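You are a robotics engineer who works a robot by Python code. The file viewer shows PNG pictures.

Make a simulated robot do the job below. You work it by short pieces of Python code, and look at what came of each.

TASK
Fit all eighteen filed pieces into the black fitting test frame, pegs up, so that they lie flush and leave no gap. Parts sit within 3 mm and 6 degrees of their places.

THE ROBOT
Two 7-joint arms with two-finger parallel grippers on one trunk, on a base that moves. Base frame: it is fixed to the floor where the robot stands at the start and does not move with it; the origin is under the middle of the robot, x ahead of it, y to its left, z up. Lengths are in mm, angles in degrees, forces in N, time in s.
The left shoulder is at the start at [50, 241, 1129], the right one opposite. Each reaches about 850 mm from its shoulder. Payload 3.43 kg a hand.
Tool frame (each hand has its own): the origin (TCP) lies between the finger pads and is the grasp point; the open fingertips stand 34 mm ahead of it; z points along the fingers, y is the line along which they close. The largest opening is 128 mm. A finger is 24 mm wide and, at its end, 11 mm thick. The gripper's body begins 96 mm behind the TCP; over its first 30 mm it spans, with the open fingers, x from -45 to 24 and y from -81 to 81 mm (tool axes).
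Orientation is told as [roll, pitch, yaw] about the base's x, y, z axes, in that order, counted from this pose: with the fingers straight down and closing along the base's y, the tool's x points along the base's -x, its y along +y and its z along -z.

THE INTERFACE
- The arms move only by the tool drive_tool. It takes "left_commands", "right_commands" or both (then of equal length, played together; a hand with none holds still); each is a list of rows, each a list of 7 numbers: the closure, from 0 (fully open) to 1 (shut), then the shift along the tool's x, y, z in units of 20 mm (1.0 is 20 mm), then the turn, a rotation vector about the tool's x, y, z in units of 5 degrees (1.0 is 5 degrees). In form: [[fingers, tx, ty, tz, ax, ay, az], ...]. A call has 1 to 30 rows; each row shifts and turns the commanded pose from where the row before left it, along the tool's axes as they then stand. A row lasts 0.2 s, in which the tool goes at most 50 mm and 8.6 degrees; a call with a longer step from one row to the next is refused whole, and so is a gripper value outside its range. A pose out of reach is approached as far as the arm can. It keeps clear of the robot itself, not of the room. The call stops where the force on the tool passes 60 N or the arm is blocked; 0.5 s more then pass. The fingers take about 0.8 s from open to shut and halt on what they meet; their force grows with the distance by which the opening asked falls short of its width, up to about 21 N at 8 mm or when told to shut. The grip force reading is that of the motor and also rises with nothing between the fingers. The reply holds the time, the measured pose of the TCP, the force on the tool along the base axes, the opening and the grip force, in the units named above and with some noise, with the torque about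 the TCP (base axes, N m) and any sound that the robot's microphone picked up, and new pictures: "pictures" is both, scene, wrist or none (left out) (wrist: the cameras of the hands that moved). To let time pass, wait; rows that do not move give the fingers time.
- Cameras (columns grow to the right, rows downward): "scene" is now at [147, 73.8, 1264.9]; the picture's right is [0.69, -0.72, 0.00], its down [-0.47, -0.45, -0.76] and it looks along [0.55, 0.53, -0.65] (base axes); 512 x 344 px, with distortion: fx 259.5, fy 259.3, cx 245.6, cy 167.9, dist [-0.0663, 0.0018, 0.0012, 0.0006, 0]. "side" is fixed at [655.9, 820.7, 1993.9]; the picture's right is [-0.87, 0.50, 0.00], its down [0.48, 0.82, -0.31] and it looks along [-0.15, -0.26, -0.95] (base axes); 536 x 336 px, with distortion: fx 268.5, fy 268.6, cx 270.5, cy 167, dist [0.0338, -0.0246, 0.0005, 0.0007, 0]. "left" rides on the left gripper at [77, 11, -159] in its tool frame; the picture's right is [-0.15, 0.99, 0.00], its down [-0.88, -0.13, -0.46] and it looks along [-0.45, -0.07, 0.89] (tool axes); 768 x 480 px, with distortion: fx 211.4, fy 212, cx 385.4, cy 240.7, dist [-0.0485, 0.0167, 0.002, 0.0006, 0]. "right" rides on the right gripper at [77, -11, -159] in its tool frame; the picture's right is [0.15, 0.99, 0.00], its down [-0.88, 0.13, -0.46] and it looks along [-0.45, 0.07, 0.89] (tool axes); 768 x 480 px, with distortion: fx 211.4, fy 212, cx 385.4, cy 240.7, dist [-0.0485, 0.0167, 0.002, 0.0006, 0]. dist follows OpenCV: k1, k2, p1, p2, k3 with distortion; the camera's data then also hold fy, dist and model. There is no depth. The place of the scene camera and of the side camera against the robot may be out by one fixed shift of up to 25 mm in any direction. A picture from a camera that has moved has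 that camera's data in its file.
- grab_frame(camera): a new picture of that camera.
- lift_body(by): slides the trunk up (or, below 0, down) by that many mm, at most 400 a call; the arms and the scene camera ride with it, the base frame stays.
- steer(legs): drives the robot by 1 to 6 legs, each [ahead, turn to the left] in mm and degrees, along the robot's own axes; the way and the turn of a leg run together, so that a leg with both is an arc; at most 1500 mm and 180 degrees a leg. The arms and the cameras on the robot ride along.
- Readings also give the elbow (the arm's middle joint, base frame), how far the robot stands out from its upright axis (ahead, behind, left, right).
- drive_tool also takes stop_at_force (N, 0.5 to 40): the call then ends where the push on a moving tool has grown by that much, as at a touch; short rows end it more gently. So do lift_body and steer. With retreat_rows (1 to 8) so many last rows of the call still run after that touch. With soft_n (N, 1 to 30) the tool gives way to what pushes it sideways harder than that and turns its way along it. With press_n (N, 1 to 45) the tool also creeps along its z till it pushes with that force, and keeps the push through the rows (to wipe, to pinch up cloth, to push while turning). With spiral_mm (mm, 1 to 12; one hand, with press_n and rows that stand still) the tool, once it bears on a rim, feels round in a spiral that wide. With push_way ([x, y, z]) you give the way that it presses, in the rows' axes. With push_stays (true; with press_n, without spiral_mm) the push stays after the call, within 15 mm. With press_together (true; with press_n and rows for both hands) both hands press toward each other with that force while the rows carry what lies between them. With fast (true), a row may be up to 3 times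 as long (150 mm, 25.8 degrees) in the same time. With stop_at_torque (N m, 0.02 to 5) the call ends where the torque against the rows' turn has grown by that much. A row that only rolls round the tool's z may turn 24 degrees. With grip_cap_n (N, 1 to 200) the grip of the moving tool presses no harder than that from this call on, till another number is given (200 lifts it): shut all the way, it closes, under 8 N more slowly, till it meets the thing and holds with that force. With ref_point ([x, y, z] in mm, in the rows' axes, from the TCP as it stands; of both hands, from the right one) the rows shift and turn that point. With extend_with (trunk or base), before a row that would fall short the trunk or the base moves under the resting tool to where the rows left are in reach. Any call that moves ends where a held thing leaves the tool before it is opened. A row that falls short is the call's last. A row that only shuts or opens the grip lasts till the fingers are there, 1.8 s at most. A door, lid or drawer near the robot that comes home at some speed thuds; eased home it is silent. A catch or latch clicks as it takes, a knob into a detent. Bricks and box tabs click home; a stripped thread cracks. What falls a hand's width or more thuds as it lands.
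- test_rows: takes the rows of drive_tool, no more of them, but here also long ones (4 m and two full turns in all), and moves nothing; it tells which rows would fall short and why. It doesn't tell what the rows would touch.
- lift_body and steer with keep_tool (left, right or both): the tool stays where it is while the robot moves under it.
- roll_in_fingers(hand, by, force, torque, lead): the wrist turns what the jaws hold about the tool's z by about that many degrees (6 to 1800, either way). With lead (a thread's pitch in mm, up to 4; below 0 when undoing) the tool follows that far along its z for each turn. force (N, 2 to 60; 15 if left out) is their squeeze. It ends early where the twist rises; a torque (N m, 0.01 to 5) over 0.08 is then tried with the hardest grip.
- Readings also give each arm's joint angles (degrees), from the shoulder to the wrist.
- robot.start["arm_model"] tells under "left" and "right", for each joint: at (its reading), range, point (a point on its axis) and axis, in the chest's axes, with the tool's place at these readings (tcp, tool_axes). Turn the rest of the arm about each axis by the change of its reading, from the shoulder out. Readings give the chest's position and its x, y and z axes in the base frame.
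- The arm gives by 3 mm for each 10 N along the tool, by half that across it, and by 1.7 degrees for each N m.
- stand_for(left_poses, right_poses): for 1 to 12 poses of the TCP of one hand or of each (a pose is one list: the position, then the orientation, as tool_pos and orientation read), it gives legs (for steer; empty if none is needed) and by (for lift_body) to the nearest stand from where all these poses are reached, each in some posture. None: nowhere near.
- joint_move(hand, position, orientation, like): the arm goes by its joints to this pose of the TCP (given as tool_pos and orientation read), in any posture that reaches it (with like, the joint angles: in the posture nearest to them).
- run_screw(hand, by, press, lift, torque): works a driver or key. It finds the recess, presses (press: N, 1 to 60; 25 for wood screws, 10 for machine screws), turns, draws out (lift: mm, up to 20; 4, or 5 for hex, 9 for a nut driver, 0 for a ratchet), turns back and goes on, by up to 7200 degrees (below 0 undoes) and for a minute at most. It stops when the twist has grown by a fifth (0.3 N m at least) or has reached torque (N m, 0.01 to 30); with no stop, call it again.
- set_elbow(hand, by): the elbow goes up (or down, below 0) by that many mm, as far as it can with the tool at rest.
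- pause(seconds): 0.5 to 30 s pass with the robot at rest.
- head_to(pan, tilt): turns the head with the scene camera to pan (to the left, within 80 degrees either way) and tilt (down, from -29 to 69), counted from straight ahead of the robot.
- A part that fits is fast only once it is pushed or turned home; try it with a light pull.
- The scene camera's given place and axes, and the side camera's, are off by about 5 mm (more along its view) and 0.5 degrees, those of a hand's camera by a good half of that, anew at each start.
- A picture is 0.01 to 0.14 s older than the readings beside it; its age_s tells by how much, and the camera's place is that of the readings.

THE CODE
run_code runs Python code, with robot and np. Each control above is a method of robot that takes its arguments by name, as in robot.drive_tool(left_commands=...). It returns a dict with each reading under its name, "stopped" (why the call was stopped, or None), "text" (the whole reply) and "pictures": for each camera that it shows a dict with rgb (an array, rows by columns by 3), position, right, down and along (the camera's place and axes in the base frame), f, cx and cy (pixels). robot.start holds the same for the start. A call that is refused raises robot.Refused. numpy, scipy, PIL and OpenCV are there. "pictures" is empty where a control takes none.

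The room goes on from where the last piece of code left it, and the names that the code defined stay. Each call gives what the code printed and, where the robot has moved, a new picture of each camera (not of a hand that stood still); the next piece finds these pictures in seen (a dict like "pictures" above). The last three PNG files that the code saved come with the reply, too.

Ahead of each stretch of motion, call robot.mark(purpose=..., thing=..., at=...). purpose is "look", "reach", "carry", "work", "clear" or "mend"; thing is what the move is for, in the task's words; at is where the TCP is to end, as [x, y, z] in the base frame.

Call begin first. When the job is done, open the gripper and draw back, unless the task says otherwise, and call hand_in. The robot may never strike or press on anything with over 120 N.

Request:
begin()

```text
The code runs in /workdir/runs/start0.
t: 0.0
left_tool_pos: [375.2, 465.9, 1194.4]
left_orientation: [-0.1, 0.0, 0.0]
left_wrist_force: [-0.2, -0.7, -1.1]
left_ft_torque: [-0.02, 0.01, -0.01]
left_opening: 127.9
left_gripper_force: 0.0
left_joint angles: [-8.1, 127.5, 25.8, 78.9, 125.6, -109.2, 6.5]
left_elbow: [93.0, 482.0, 1320.8]
right_tool_pos: [300.1, 54.4, 1138.0]
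right_orientation: [0.0, 0.0, 0.1]
right_wrist_force: [-1.1, 0.9, 0.3]
right_ft_torque: [-0.01, -0.01, 0.0]
right_opening: 128.1
right_gripper_force: 0.1
right_joint angles: [117.1, 1.2, -70.9, 90.4, -61.4, 107.2, -81.7]
right_elbow: [321.5, -228.0, 1277.0]
trunk travel left (down, up): [-300.0, 101.0]
robot x, y, heading: [2.7, 3.8, -0.1]
stands out: [420.0, 280.0, 550.0, 298.0]
chest position: [-0.2, -0.4, 1129.3]
chest axes: [[1.0, 0.0, 0.0], [0.0, 1.0, 0.0], [0.0, 0.0, 1.0]]
head pan, tilt: [43.8, 40.3]
at 0 s; pictures: scene, right, left, side
```

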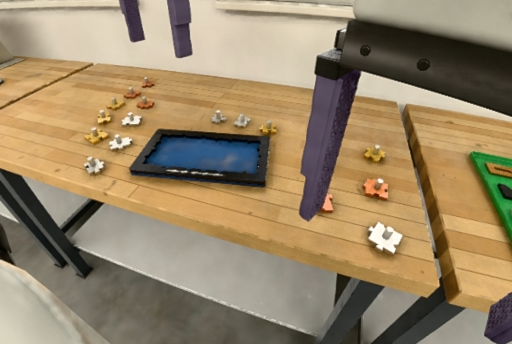

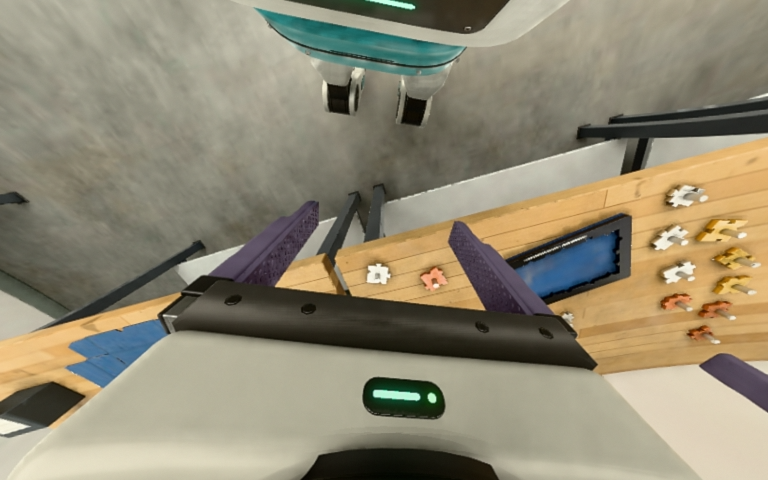

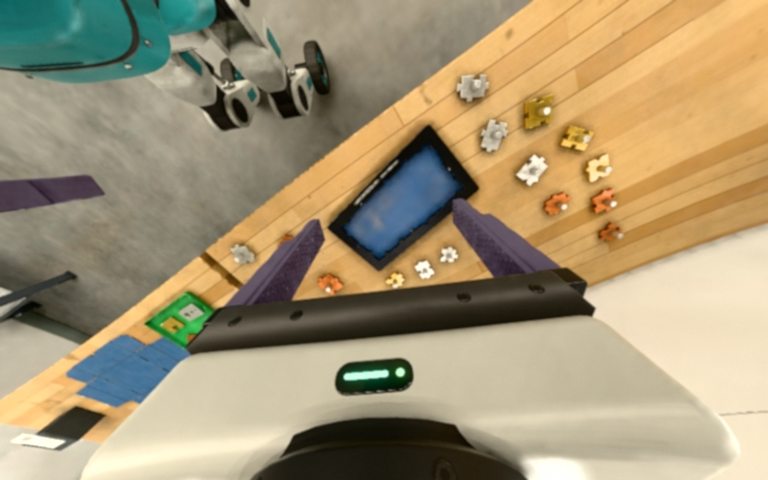

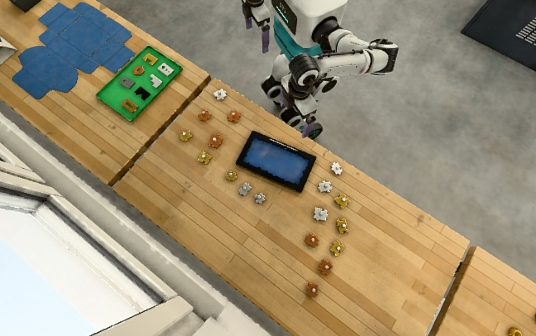

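```python
import cv2, json, os
from PIL import Image
S=robot.start
print(S.keys())
for k,v in S['pictures'].items():
    print(k,{a:(b if a!='rgb' else b.shape) for a,b in v.items()})
print(S['arm_model'])
print(S['text'])
def save(img,name,scale=1,box=None,interp=cv2.INTER_CUBIC):
    if box is not None:
        x0,y0,x1,y1=box; img=img[y0:y1,x0:x1]
    img=cv2.resize(np.ascontiguousarray(img),None,fx=scale,fy=scale,interpolation=interp)
    Image.fromarray(img).save(name)
P=S['pictures']
save(P['side']['rgb'],'a.png',6,(160,70,370,310))
save(P['scene']['rgb'],'b.png',4,(60,60,430,270))
save(P['left']['rgb'],'c.png',4,(220,60,640,310))
```

```text
dict_keys(['stopped', 'text', 't', 'left_tool_pos', 'left_orientation', 'left_wrist_force', 'left_ft_torque', 'left_opening', 'left_gripper_force', 'left_joint angles', 'left_elbow', 'right_tool_pos', 'right_orientation', 'right_wrist_force', 'right_ft_torque', 'right_opening', 'right_gripper_force', 'right_joint angles', 'right_elbow', 'trunk travel left (down, up)', 'robot x, y, heading', 'stands out', 'chest position', 'chest axes', 'head pan, tilt', 'pictures', 'arm_model'])
scene {'position': array([ 147. ,   73.8, 1264.9]), 'right': array([ 0.6919, -0.722 ,  0.    ]), 'down': array([-0.4666, -0.4471, -0.7632]), 'along': array([ 0.551 ,  0.528 , -0.6462]), 'f': 259.5, 'cx': 245.6, 'cy': 167.9, 'fy': 259.3, 'dist': array([-0.0663,  0.0018,  0.0012,  0.0006,  0.    ]), 'model': 'radial', 'age_s': 0.103, 'rgb': (344, 512, 3)}
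right {'position': array([ 223.1,   43.9, 1296.6]), 'right': array([-0.1475,  0.9891,  0.001 ]), 'down': array([0.8796, 0.1307, 0.4574]), 'along': array([ 0.4523,  0.0683, -0.8893]), 'f': 211.4, 'cx': 385.4, 'cy': 240.7, 'fy': 212.0, 'dist': array([-0.0485,  0.0167,  0.002 ,  0.0006,  0.    ]), 'model': 'radial', 'age_s': 0.114, 'rgb': (480, 768, 3)}
left {'position': array([ 297.2,  478.3, 1351.7]), 'right': array([0.1465, 0.9892, 0.0011]), 'down': array([ 0.8799, -0.1308,  0.4567]), 'along': array([ 0.4519, -0.0659, -0.8896]), 'f': 211.4, 'cx': 385.4, 'cy': 240.7, 'fy': 212.0, 'dist': array([-0.0485,  0.0167,  0.002 ,  0.0006,  0.    ]), 'model': 'radial', 'age_s': 0.112, 'rgb': (480, 768, 3)}
side {'position': array([ 655.9,  820.7, 1993.9]), 'right': array([-0.8663,  0.4995,  0.    ]), 'down': array([ 0.4756,  0.8249, -0.3054]), 'along': array([-0.1526, -0.2646, -0.9522]), 'f': 268.5, 'cx': 270.5, 'cy': 167.0, 'fy': 268.6, 'dist': array([ 0.0338, -0.0246,  0.0005,  0.0007,  0.    ]), 'model': 'radial', 'age_s': 0.091, 'rgb': (336, 536, 3)}
{'left': {'at': [-8.06, 127.47, 25.83, 78.85, 125.55, -109.16, 6.5], 'range': [[-66.0, 170.0], [-23.0, 147.0], [-147.0, 147.0], [2.0, 144.0], [-164.0, 164.0], [-115.0, 115.0], [-172.0, 172.0]], 'point': [[50.0, 176.8, 0.0], [50.0, 241.2, 0.0], [57.9, 315.0, 56.0], [95.2, 481.9, 191.1], [183.4, 488.2, 233.6], [374.8, 466.5, 300.6], [374.8, 466.5, 245.6]], 'axis': [[0.0, -1.0, 0.0], [0.9901, 0.0, -0.1403], [-0.0853, -0.7936, -0.6024], [0.3312, 0.5476, -0.7684], [-0.9385, 0.1067, -0.3285], [-0.1129, -0.9936, -0.0001], [-0.0003, 0.0, 1.0]], 'slides': [False, False, False, False, False, False, False], 'tcp': [374.9, 466.5, 64.6], 'tool_axes': [[-1.0, -0.0003, -0.0003], [-0.0003, 1.0, 0.0], [0.0003, 0.0, -1.0]]}, 'right': {'at': [117.07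, 1.2, -70.94, 90.4, -61.39, 107.24, -81.74], 'range': [[-66.0, 170.0], [-23.0, 147.0], [-147.0, 147.0], [2.0, 144.0], [-164.0, 164.0], [-115.0, 115.0], [-172.0, 172.0]], 'point': [[50.0, -176.7, 0.0], [50.0, -241.1, 0.0], [132.8, -243.1, 42.3], [323.4, -228.7, 147.1], [328.0, -138.3, 184.7], [300.0, 54.5, 245.2], [300.0, 54.5, 190.2]], 'axis': [[0.0, -1.0, 0.0], [0.4551, 0.0, -0.8904], [0.8902, -0.0209, 0.455], [-0.4363, -0.3264, 0.8385], [-0.1372, 0.9451, 0.2965], [-0.9896, -0.1437, 0.0001], [-0.0002, 0.0001, -1.0]], 'slides': [False, False, False, False, False, False, False], 'tcp': [299.9, 54.5, 9.2], 'tool_axes': [[-1.0, -0.0001, 0.0002], [-0.0001, 1.0, 0.0001], [-0.0002, 0.0001, -1.0]]}}
t: 0.0
left_tool_pos: [375.2, 465.9, 1194.4]
left_orientation: [-0.1, 0.0, 0.0]
left_wrist_force: [-0.2, -0.7, -1.1]
left_ft_torque: [-0.02, 0.01, -0.01]
left_opening: 127.9
left_gripper_force: 0.0
left_joint angles: [-8.1, 127.5, 25.8, 78.9, 125.6, -109.2, 6.5]
left_elbow: [93.0, 482.0, 1320.8]
right_tool_pos: [300.1, 54.4, 1138.0]
right_orientation: [0.0, 0.0, 0.1]
right_wrist_force: [-1.1, 0.9, 0.3]
right_ft_torque: [-0.01, -0.01, 0.0]
right_opening: 128.1
right_gripper_force: 0.1
right_joint angles: [117.1, 1.2, -70.9, 90.4, -61.4, 107.2, -81.7]
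right_elbow: [321.5, -228.0, 1277.0]
trunk travel left (down, up): [-300.0, 101.0]
robot x, y, heading: [2.7, 3.8, -0.1]
stands out: [420.0, 280.0, 550.0, 298.0]
chest position: [-0.2, -0.4, 1129.3]
chest axes: [[1.0, 0.0, 0.0], [0.0, 1.0, 0.0], [0.0, 0.0, 1.0]]
head pan, tilt: [43.8, 40.3]
at 0 s; pictures: a.png, b.png, c.png
```

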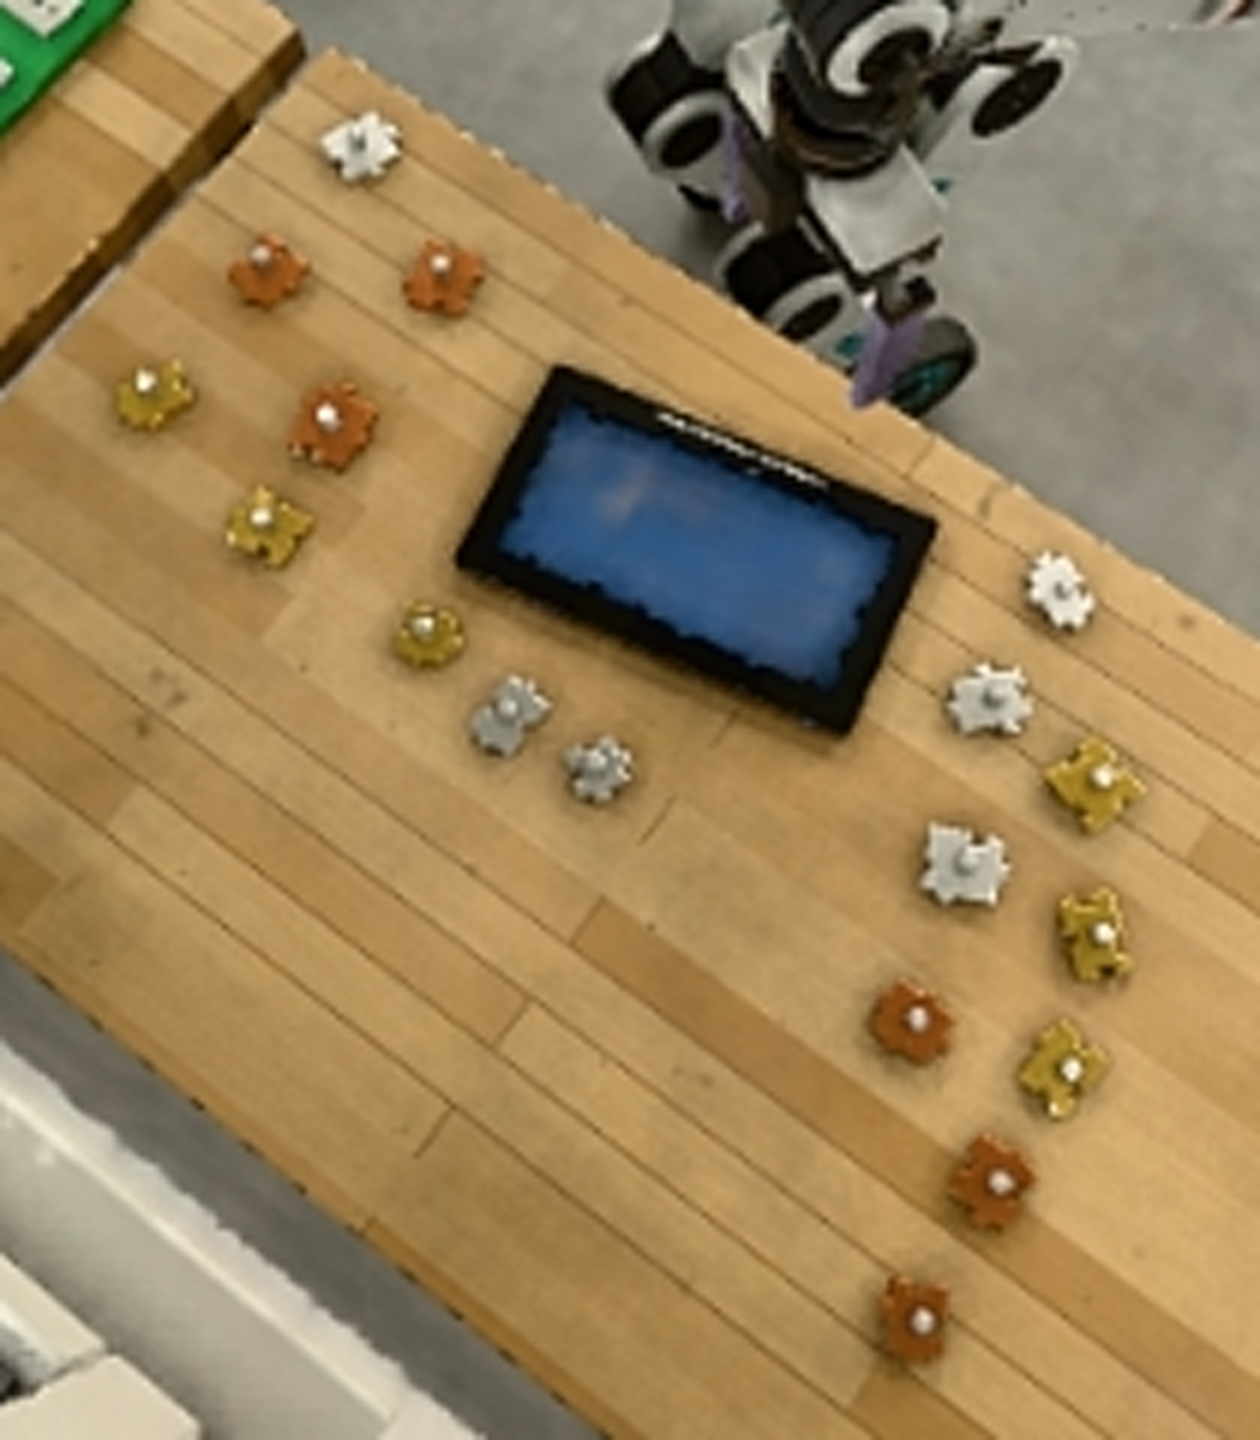

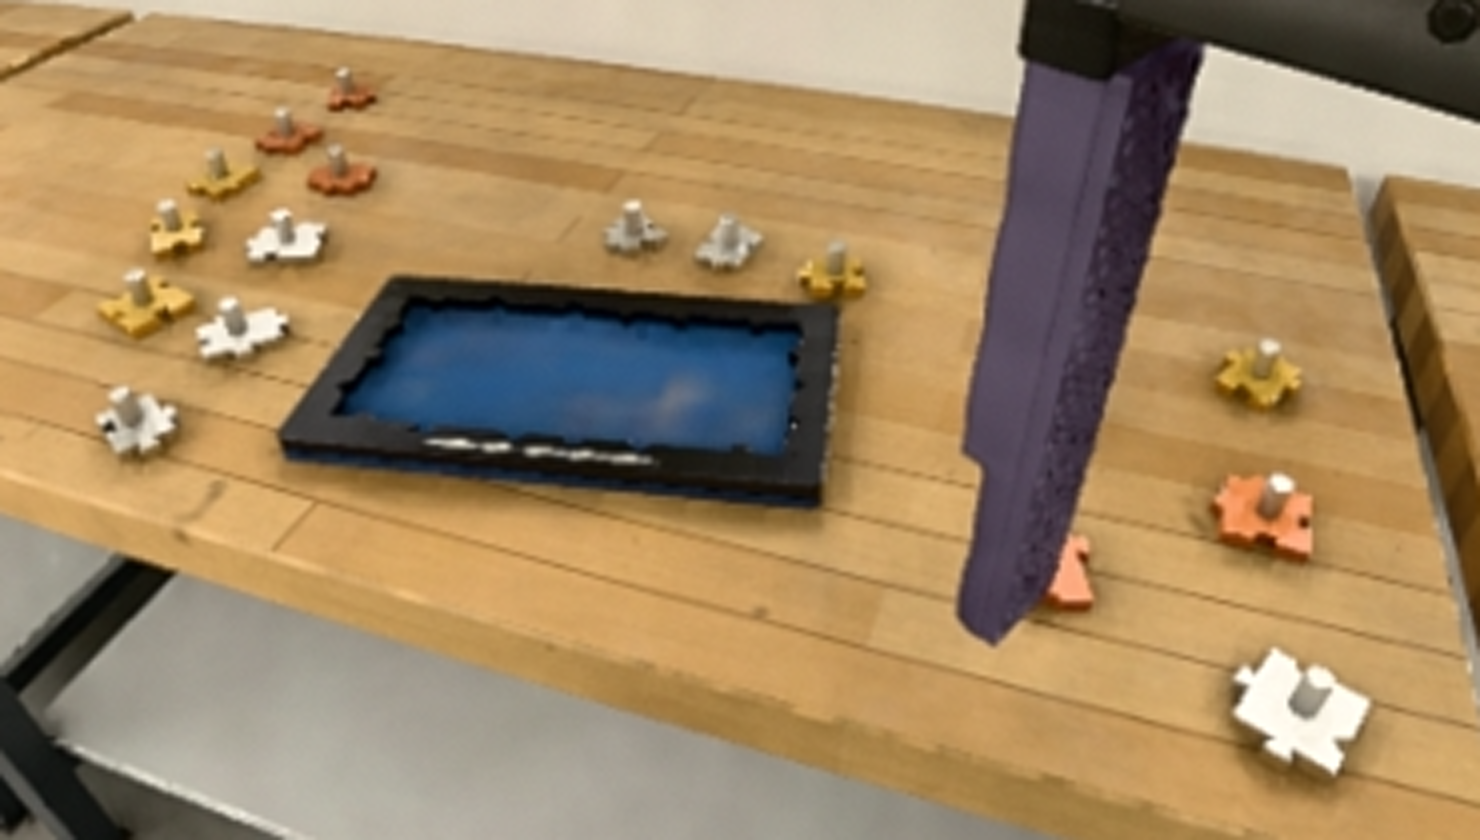

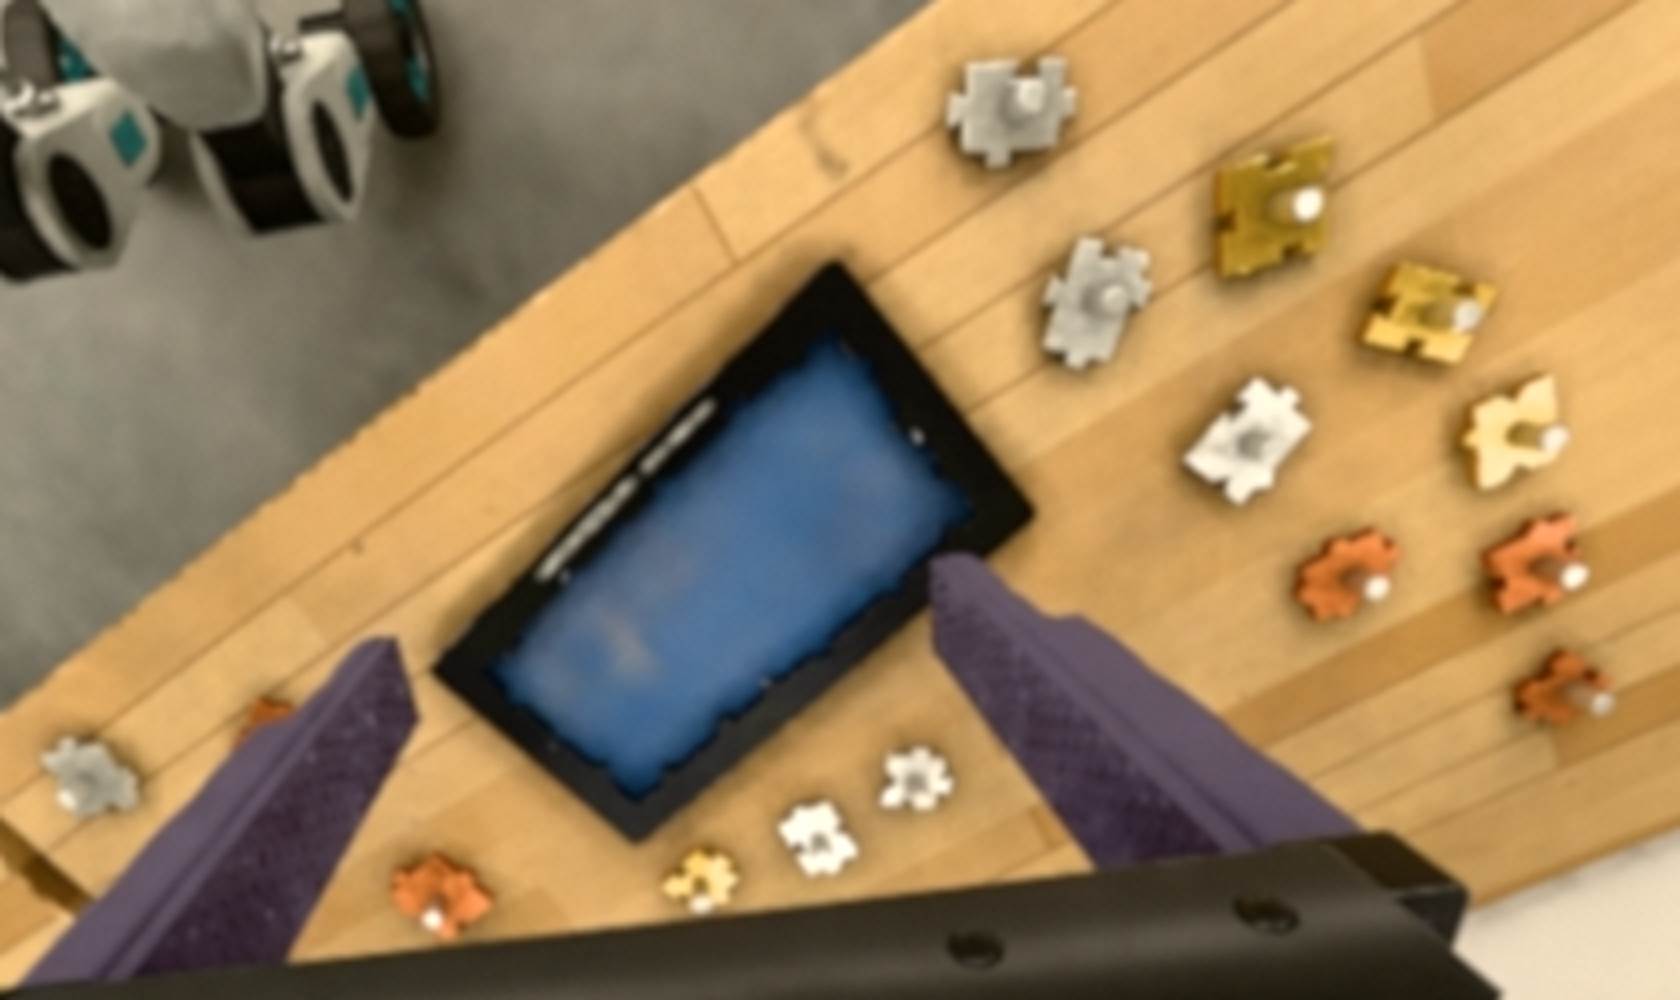

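```python
lib = r'''
import numpy as np, cv2
from PIL import Image
from scipy.spatial.transform import Rotation as Rot
def save(img,name,scale=1,box=None,interp=cv2.INTER_CUBIC):
    if box is not None:
        x0,y0,x1,y1=box; img=img[y0:y1,x0:x1]
    img=np.clip(img,0,255).astype(np.uint8)
    if scale!=1: img=cv2.resize(np.ascontiguousarray(img),None,fx=scale,fy=scale,interpolation=interp)
    Image.fromarray(img).save(name)
def camR(c):
    R=np.array([c['right'],c['down'],c['along']],float)
    u,s,vt=np.linalg.svd(R); return u@vt
def camK(c): return np.array([[c['f'],0,c['cx']],[0,c.get('fy',c['f']),c['cy']],[0,0,1.]])
def proj(c,X):
    X=np.asarray(X,float); sh=X.shape[:-1]
    p=(X.reshape(-1,3)-c['position'])@camR(c).T
    z=np.maximum(p[:,2],1e-3)
    x=p[:,0]/z; y=p[:,1]/z
    k1,k2,p1,p2,k3=c['dist']
    r2=x*x+y*y; d=1+k1*r2+k2*r2**2+k3*r2**3
    xd=x*d+2*p1*x*y+p2*(r2+2*x*x); yd=y*d+p1*(r2+2*y*y)+2*p2*x*y
    return np.stack([c['f']*xd+c['cx'],c.get('fy',c['f'])*yd+c['cy']],-1).reshape(sh+(2,))
def ray(c,uv):
    uv=np.asarray(uv,float); sh=uv.shape[:-1]; uv=uv.reshape(-1,2)
    xd=(uv[:,0]-c['cx'])/c['f']; yd=(uv[:,1]-c['cy'])/c.get('fy',c['f'])
    k1,k2,p1,p2,k3=c['dist']; x=xd.copy(); y=yd.copy()
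    for i in range(60):
        r2=x*x+y*y; d=1+k1*r2+k2*r2**2+k3*r2**3
        x=0.5*x+0.5*(xd-(2*p1*x*y+p2*(r2+2*x*x)))/d; y=0.5*y+0.5*(yd-(p1*(r2+2*y*y)+2*p2*x*y))/d
    v=np.stack([x,y,np.ones_like(x)],-1)@camR(c)
    v/=np.linalg.norm(v,axis=1,keepdims=True)
    return v.reshape(sh+(3,))
def hit(c,uv,z):
    v=ray(c,uv); t=(z-c['position'][2])/v[...,2]
    return c['position']+v*t[...,None]
def tri(obs):
    A=np.zeros((3,3)); b=np.zeros(3)
    for c,uv in obs:
        v=ray(c,uv); M=np.eye(3)-np.outer(v,v); A+=M; b+=M@c['position']
    X=np.linalg.solve(A,b)
    return X,[np.round(proj(c,X)-uv,1) for c,uv in obs]
def ortho(c,center,z,half=(40,40),res=0.25,ang=0,img=None):
    # top view: picture right = frame +x rotated by ang, picture up = +y
    if img is None: img=c['rgb']
    nx=int(round(2*half[0]/res)); ny=int(round(2*half[1]/res))
    a=(np.arange(nx)+0.5)*res-half[0]; b=half[1]-(np.arange(ny)+0.5)*res
    A,B=np.meshgrid(a,b); ca,sa=np.cos(np.radians(ang)),np.sin(np.radians(ang))
    X=np.stack([center[0]+ca*A-sa*B,center[1]+sa*A+ca*B,np.full_like(A,z)],-1)
    uv=proj(c,X).astype(np.float32)
    return cv2.remap(np.ascontiguousarray(img),uv[...,0],uv[...,1],cv2.INTER_CUBIC)
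R0=np.array([[-1,0,0],[0,1,0],[0,0,-1.]])
def ori2R(o): return Rot.from_euler('xyz',o,degrees=True).as_matrix()@R0
def R2ori(R): return Rot.from_matrix(R@R0.T).as_euler('xyz',degrees=True)
'''
open('lib.py','w').write(lib); exec(lib)
def A(x,y): return np.array([160+(x+.5)/6-.5,70+(y+.5)/6-.5])
def B(x,y): return np.array([60+(x+.5)/4-.5,60+(y+.5)/4-.5])
def C(x,y): return np.array([220+(x+.5)/4-.5,60+(y+.5)/4-.5])
pts={'a':(A(1062,588),B(122,393),C(1030,97)),
'b':(A(995,697),B(232,303),C(1108,297)),
'c':(A(1102,776),B(136,274),C(1307,204)),
'd':(A(967,860),B(282,214),C(1270,447)),
'e':(A(1103,933),B(167,205),C(1466,315)),
'f':(A(917,1017),B(335,149),C(1376,587)),
'g':(A(1071,1069),B(216,152),C(1552,438)),
'h':(A(1000,1181),B(283,112),C(1573,575)),
'i':(A(923,1321),B(344,73),C(1600,702)),
'F1':(A(937,520),B(279,434),C(835,260)),
'F2':(A(846,740),B(393,276),C(1035,513)),
'F3':(A(455,560),B(838,306),C(636,845)),
'F4':(A(556,364),B(822,488),C(432,668)),
}
for k,v in pts.items():
    X,e=tri(list(zip([P['side'],P['scene'],P['left']],v))); X2,e2=tri(list(zip([P['scene'],P['left']],v[1:])))
    print(k,X.round(1),e,X2.round(1))
import time
```

```text
a [236.4 657.5 898.2] [array([-0.1, -0.5]), array([2.5, 0.4]), array([ 2.8, -3.1])] [236.1 652.6 903.1]
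b [323.9 699.3 899.7] [array([-0.6, -0.5]), array([1.6, 0.6]), array([ 3.4, -2.6])] [322.9 691.2 906.6]
c [293.9 784.4 902.5] [array([-0.7,  0.1]), array([ 1.4, -0.2]), array([ 2.1, -3.8])] [295.1 783.9 902.1]
d [404.6 785.7 903.2] [array([-0.6, -0.1]), array([ 1.6, -0.2]), array([ 2.3, -3.1])] [404.7 782.4 905.2]
e [352.6 871.8 901.5] [array([-0.4,  0.1]), array([ 1.7, -0.5]), array([ 2. , -3.8])] [353.9 874.  899.5]
f [488.7 855.5 905.7] [array([-0.4,  0. ]), array([ 1.8, -0.8]), array([ 1.5, -3.3])] [489.8 856.2 904.8]
g [419.6 932.3 902.6] [array([-0.3,  0.1]), array([ 1.6, -0.5]), array([ 1.9, -3.3])] [421.  934.5 900.9]
h [497.4 965.7 904.3] [array([-0.4,  0.1]), array([ 1.6, -0.8]), array([ 1.3, -3.4])] [500.4 971.4 900.5]
i [ 582.7 1009.2  904.3] [array([-0.2,  0.1]), array([ 1.6, -0.9]), array([ 1.1, -3.2])] [ 585.6 1014.   901.4]
F1 [287.  567.5 890.8] [array([-1. , -0.1]), array([ 1.6, -0.4]), array([ 1.9, -4.2])] [288.4 565.  892. ]
F2 [427.4 672.3 887.1] [array([-0.6, -0.4]), array([ 2.1, -0.2]), array([ 2.6, -3.1])] [425.6 666.5 892.3]
F3 [603.4 420.3 896.7] [array([-0.7, -0.6]), array([ 1.8, -1.7]), array([ 1.7, -3.3])] [602.7 417.9 898.9]
F4 [466.2 319.2 892.4] [array([-0.9, -0.4]), array([ 1.2, -1.5]), array([ 1.2, -3.1])] [467.5 317.4 892.6]
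at 0 s; pictures: none, as the robot has not moved
```

```python
import pickle
def avg(cam,n=8):
    cs=[]
    for i in range(n):
        r=robot.grab_frame(camera=cam)
        c=r['pictures'][cam] if 'pictures' in r else r
        cs.append(c)
    c=dict(cs[0]); c['rgb']=np.mean([x['rgb'].astype(np.float32) for x in cs],0)
    for k in ['position','right','down','along']: c[k]=np.mean([x[k] for x in cs],0)
    c['sd']=float(np.std([x['rgb'].astype(np.float32) for x in cs],0).mean())
    c['psd']=np.std([x['position'] for x in cs],0)
    return c
t0=time.time()
V0={k:avg(k,12) for k in ['side','scene','left','right']}
print(time.time()-t0,[(k,v['sd'],v['psd'],v['position']) for k,v in V0.items()])
pickle.dump(V0,open('V0.pkl','wb'))
im=ortho(V0['side'],(400,500),880,(700,700),1.0)
im=np.clip(im,0,255).astype(np.uint8).copy()
for x in range(-200,1101,100):
    cv2.line(im,(x+300,0),(x+300,1400),(0,0,255),1); cv2.putText(im,str(x),(x+302,15),0,0.5,(0,0,0))
for y in range(-200,1201,100):
    cv2.line(im,(0,1200-y),(1400,1200-y),(0,0,255),1); cv2.putText(im,str(y),(2,1198-y),0,0.5,(0,0,0))
save(im,'a.png')
save(ortho(V0['left'],(400,750),885,(250,330),0.4),'b.png')
save(ortho(V0['scene'],(500,350),885,(250,330),0.4),'c.png')
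```

```text
41.56532430648804 [('side', 0.7134514451026917, array([1.13686838e-13, 1.13686838e-13, 2.27373675e-13]), array([ 655.9,  820.7, 1993.9])), ('scene', 0.7244760394096375, array([0.00000000e+00, 1.42108547e-14, 2.27373675e-13]), array([ 147. ,   73.8, 1264.9])), ('left', 5.864269733428955, array([5.68434189e-14, 1.13686838e-13, 2.27373675e-13]), array([ 297.2,  478.3, 1351.7])), ('right', 5.218767166137695, array([5.68434189e-14, 1.42108547e-14, 2.27373675e-13]), array([ 223.1,   43.9, 1296.6]))]
at 0 s; pictures: a.png, b.png, c.png
```

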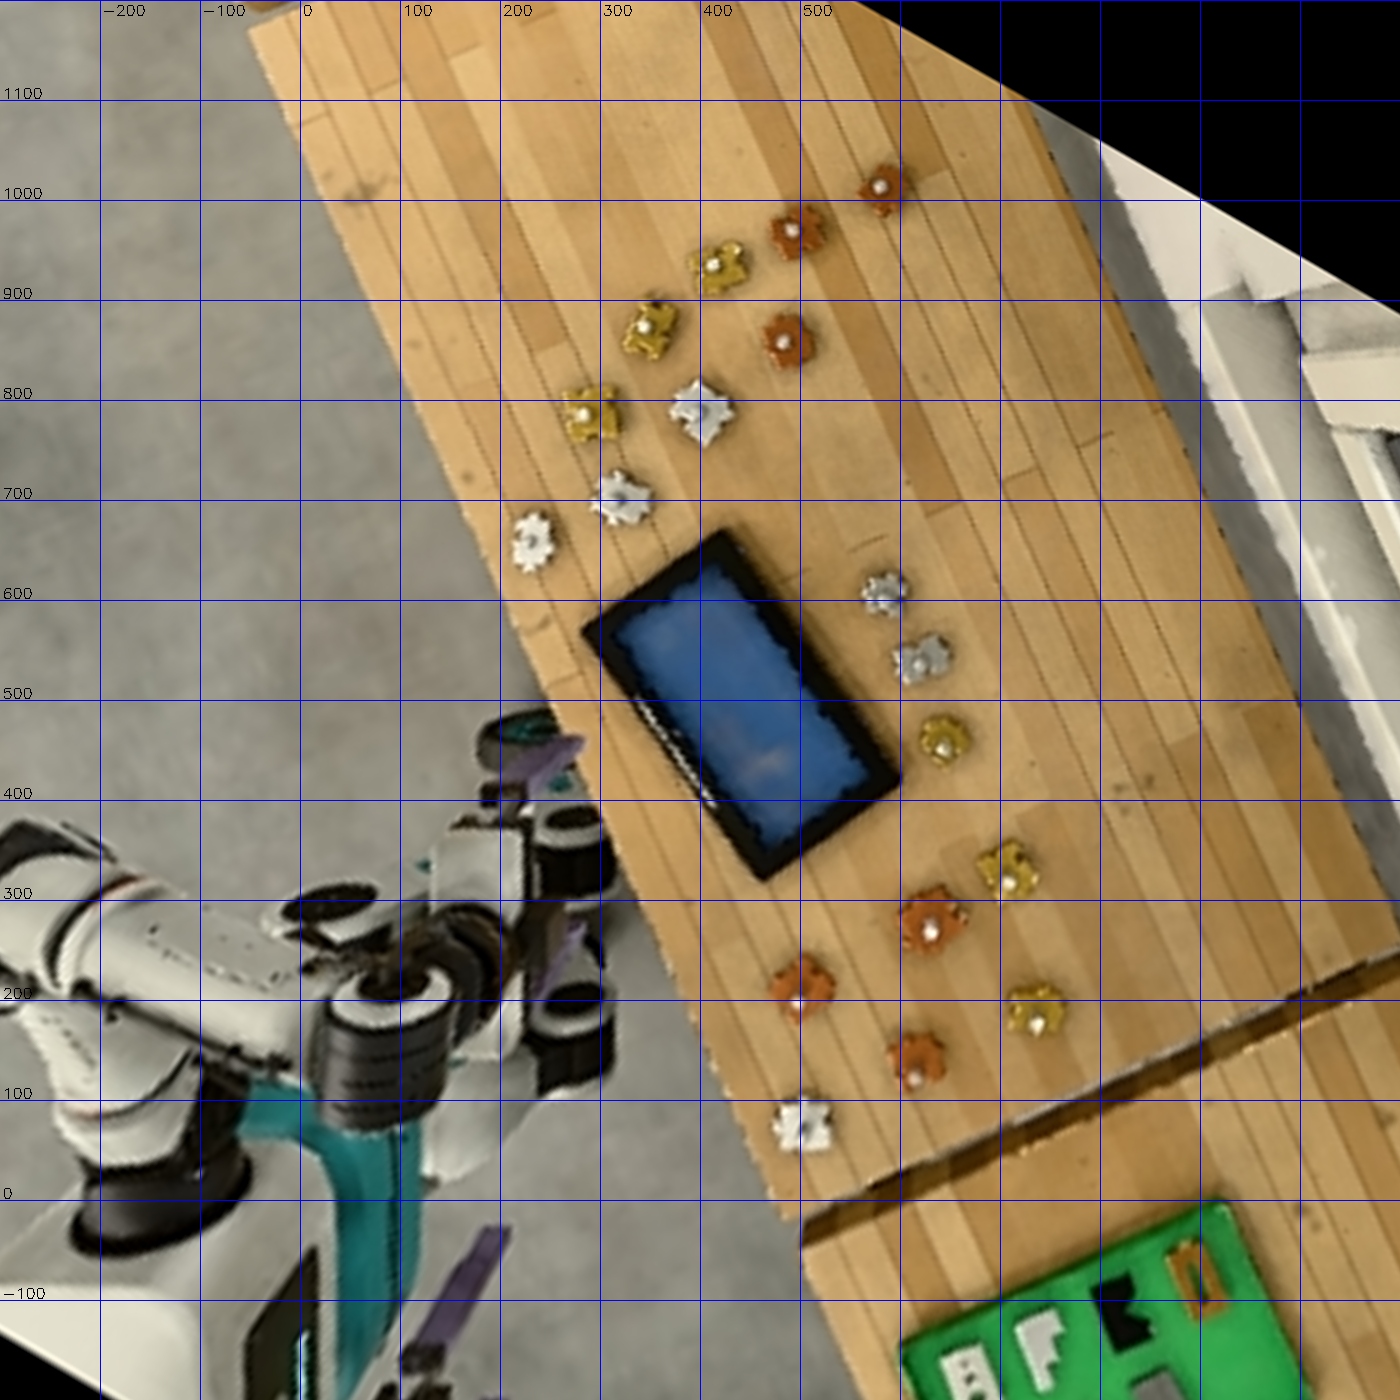

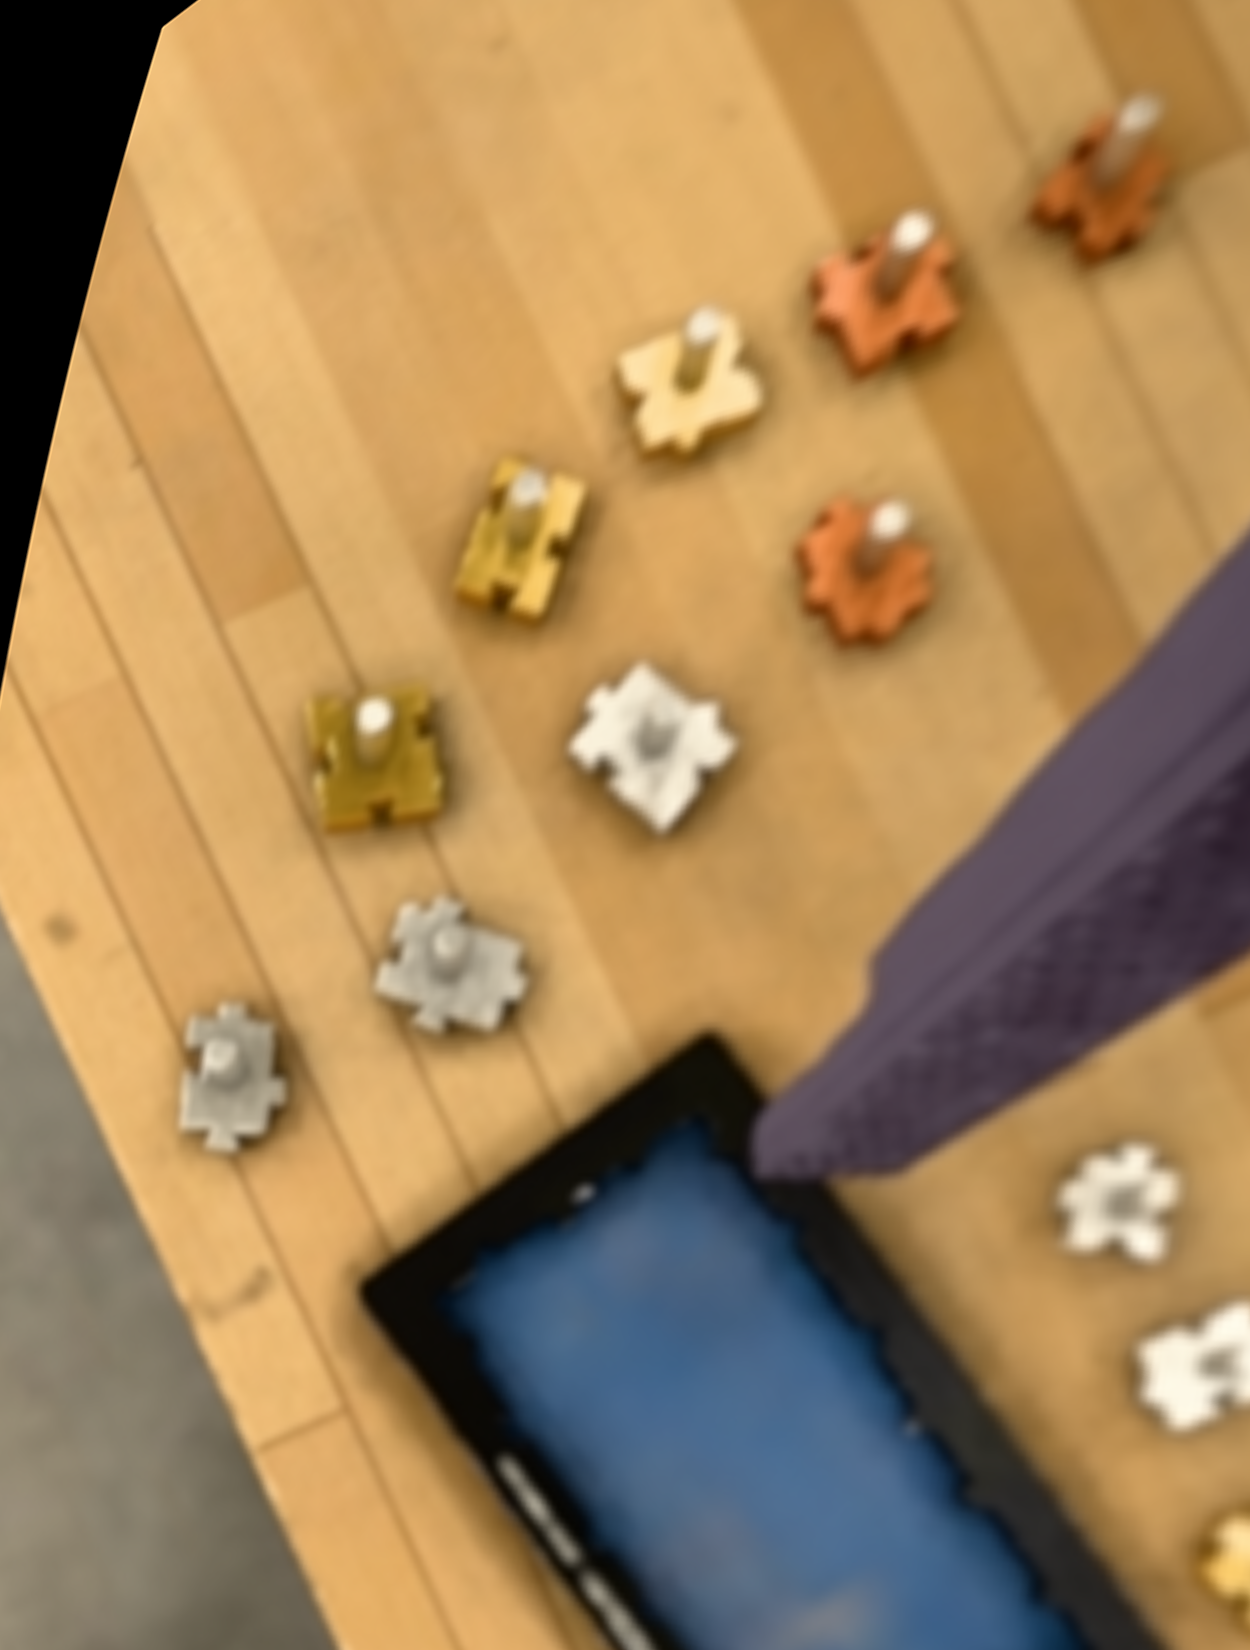

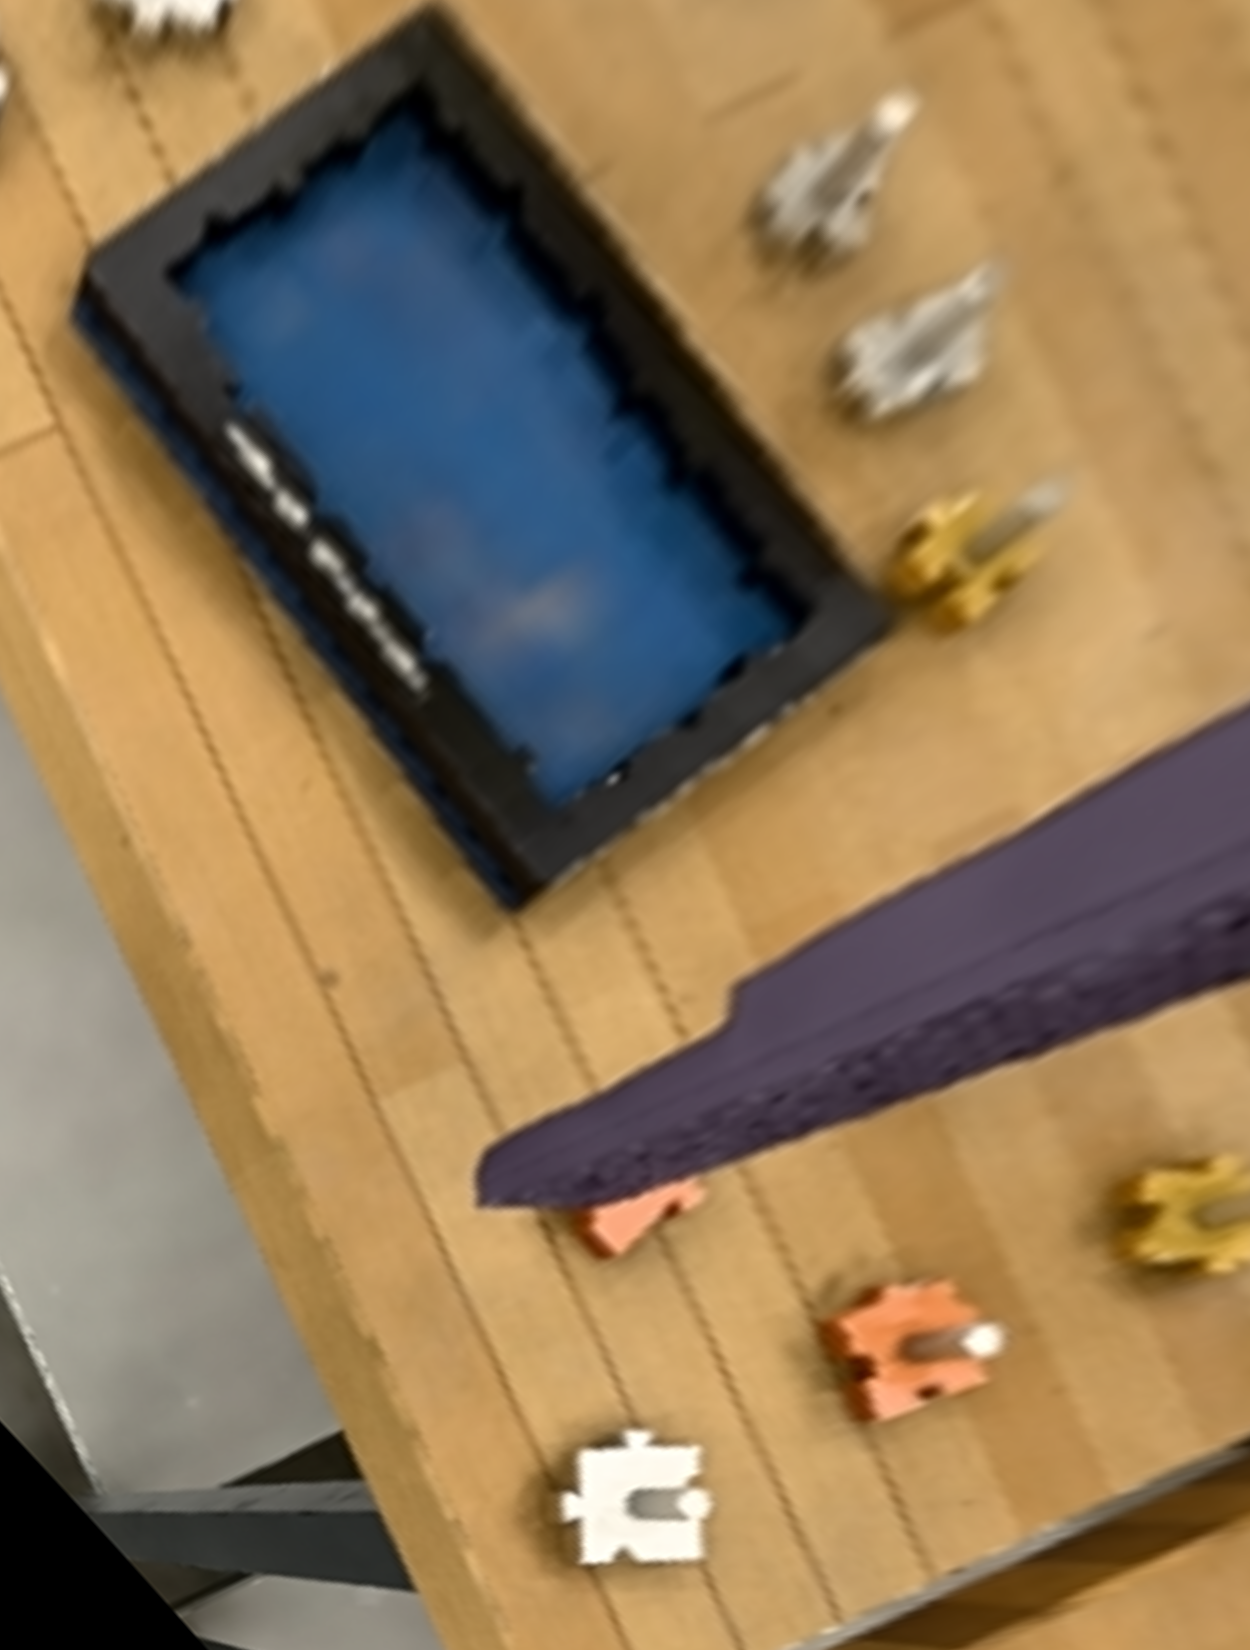

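```python
save(V0['left']['rgb'],'a.png',3,(0,0,450,300))
save(V0['right']['rgb'],'b.png',2,(150,0,768,360))
save(V0['scene']['rgb'],'c.png',3)
for nm,pos in [('i',[583,1009,925]),('h',[497,966,925]),('f',[489,856,925])]:
    try:
        r=robot.stand_for(left_poses=[pos+[0,0,24],[445,495,930,0,0,24]])
        print(nm,r)
    except Exception as e: print(nm,e)
try:
    print(robot.stand_for(left_poses=[[583,1009,925,0,0,24],[445,495,930,0,0,24],[500,420,930,0,0,24],[236,657,925,0,0,24]],right_poses=[[735,190,925,0,0,24],[503,75,925,0,0,24],[445,495,930,0,0,24]]))
except Exception as e: print(e)
print([m for m in dir(robot) if not m.startswith('_')])
```

```text
i {'stopped': None, 'text': 'legs: [[0.0, -90.0], [-525.0, 0.0], [0.0, 75.0]]\nby: 0.0', 'legs': [[0.0, -90.0], [-525.0, 0.0], [0.0, 75.0]], 'by': 0.0, 'pictures': {}}
h {'stopped': None, 'text': 'legs: [[0.0, 78.7], [382.4, 0.0], [0.0, -93.7]]\nby: 0.0', 'legs': [[0.0, 78.7], [382.4, 0.0], [0.0, -93.7]], 'by': 0.0, 'pictures': {}}
f {'stopped': None, 'text': 'legs: [[0.0, 56.3], [270.4, 0.0], [0.0, -56.3]]\nby: 0.0', 'legs': [[0.0, 56.3], [270.4, 0.0], [0.0, -56.3]], 'by': 0.0, 'pictures': {}}
{'stopped': None, 'text': 'legs: None\nby: None', 'legs': None, 'by': None, 'pictures': {}}
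['Refused', 'start']
at 0 s; pictures: scene, side, a.png, b.png, c.png
```

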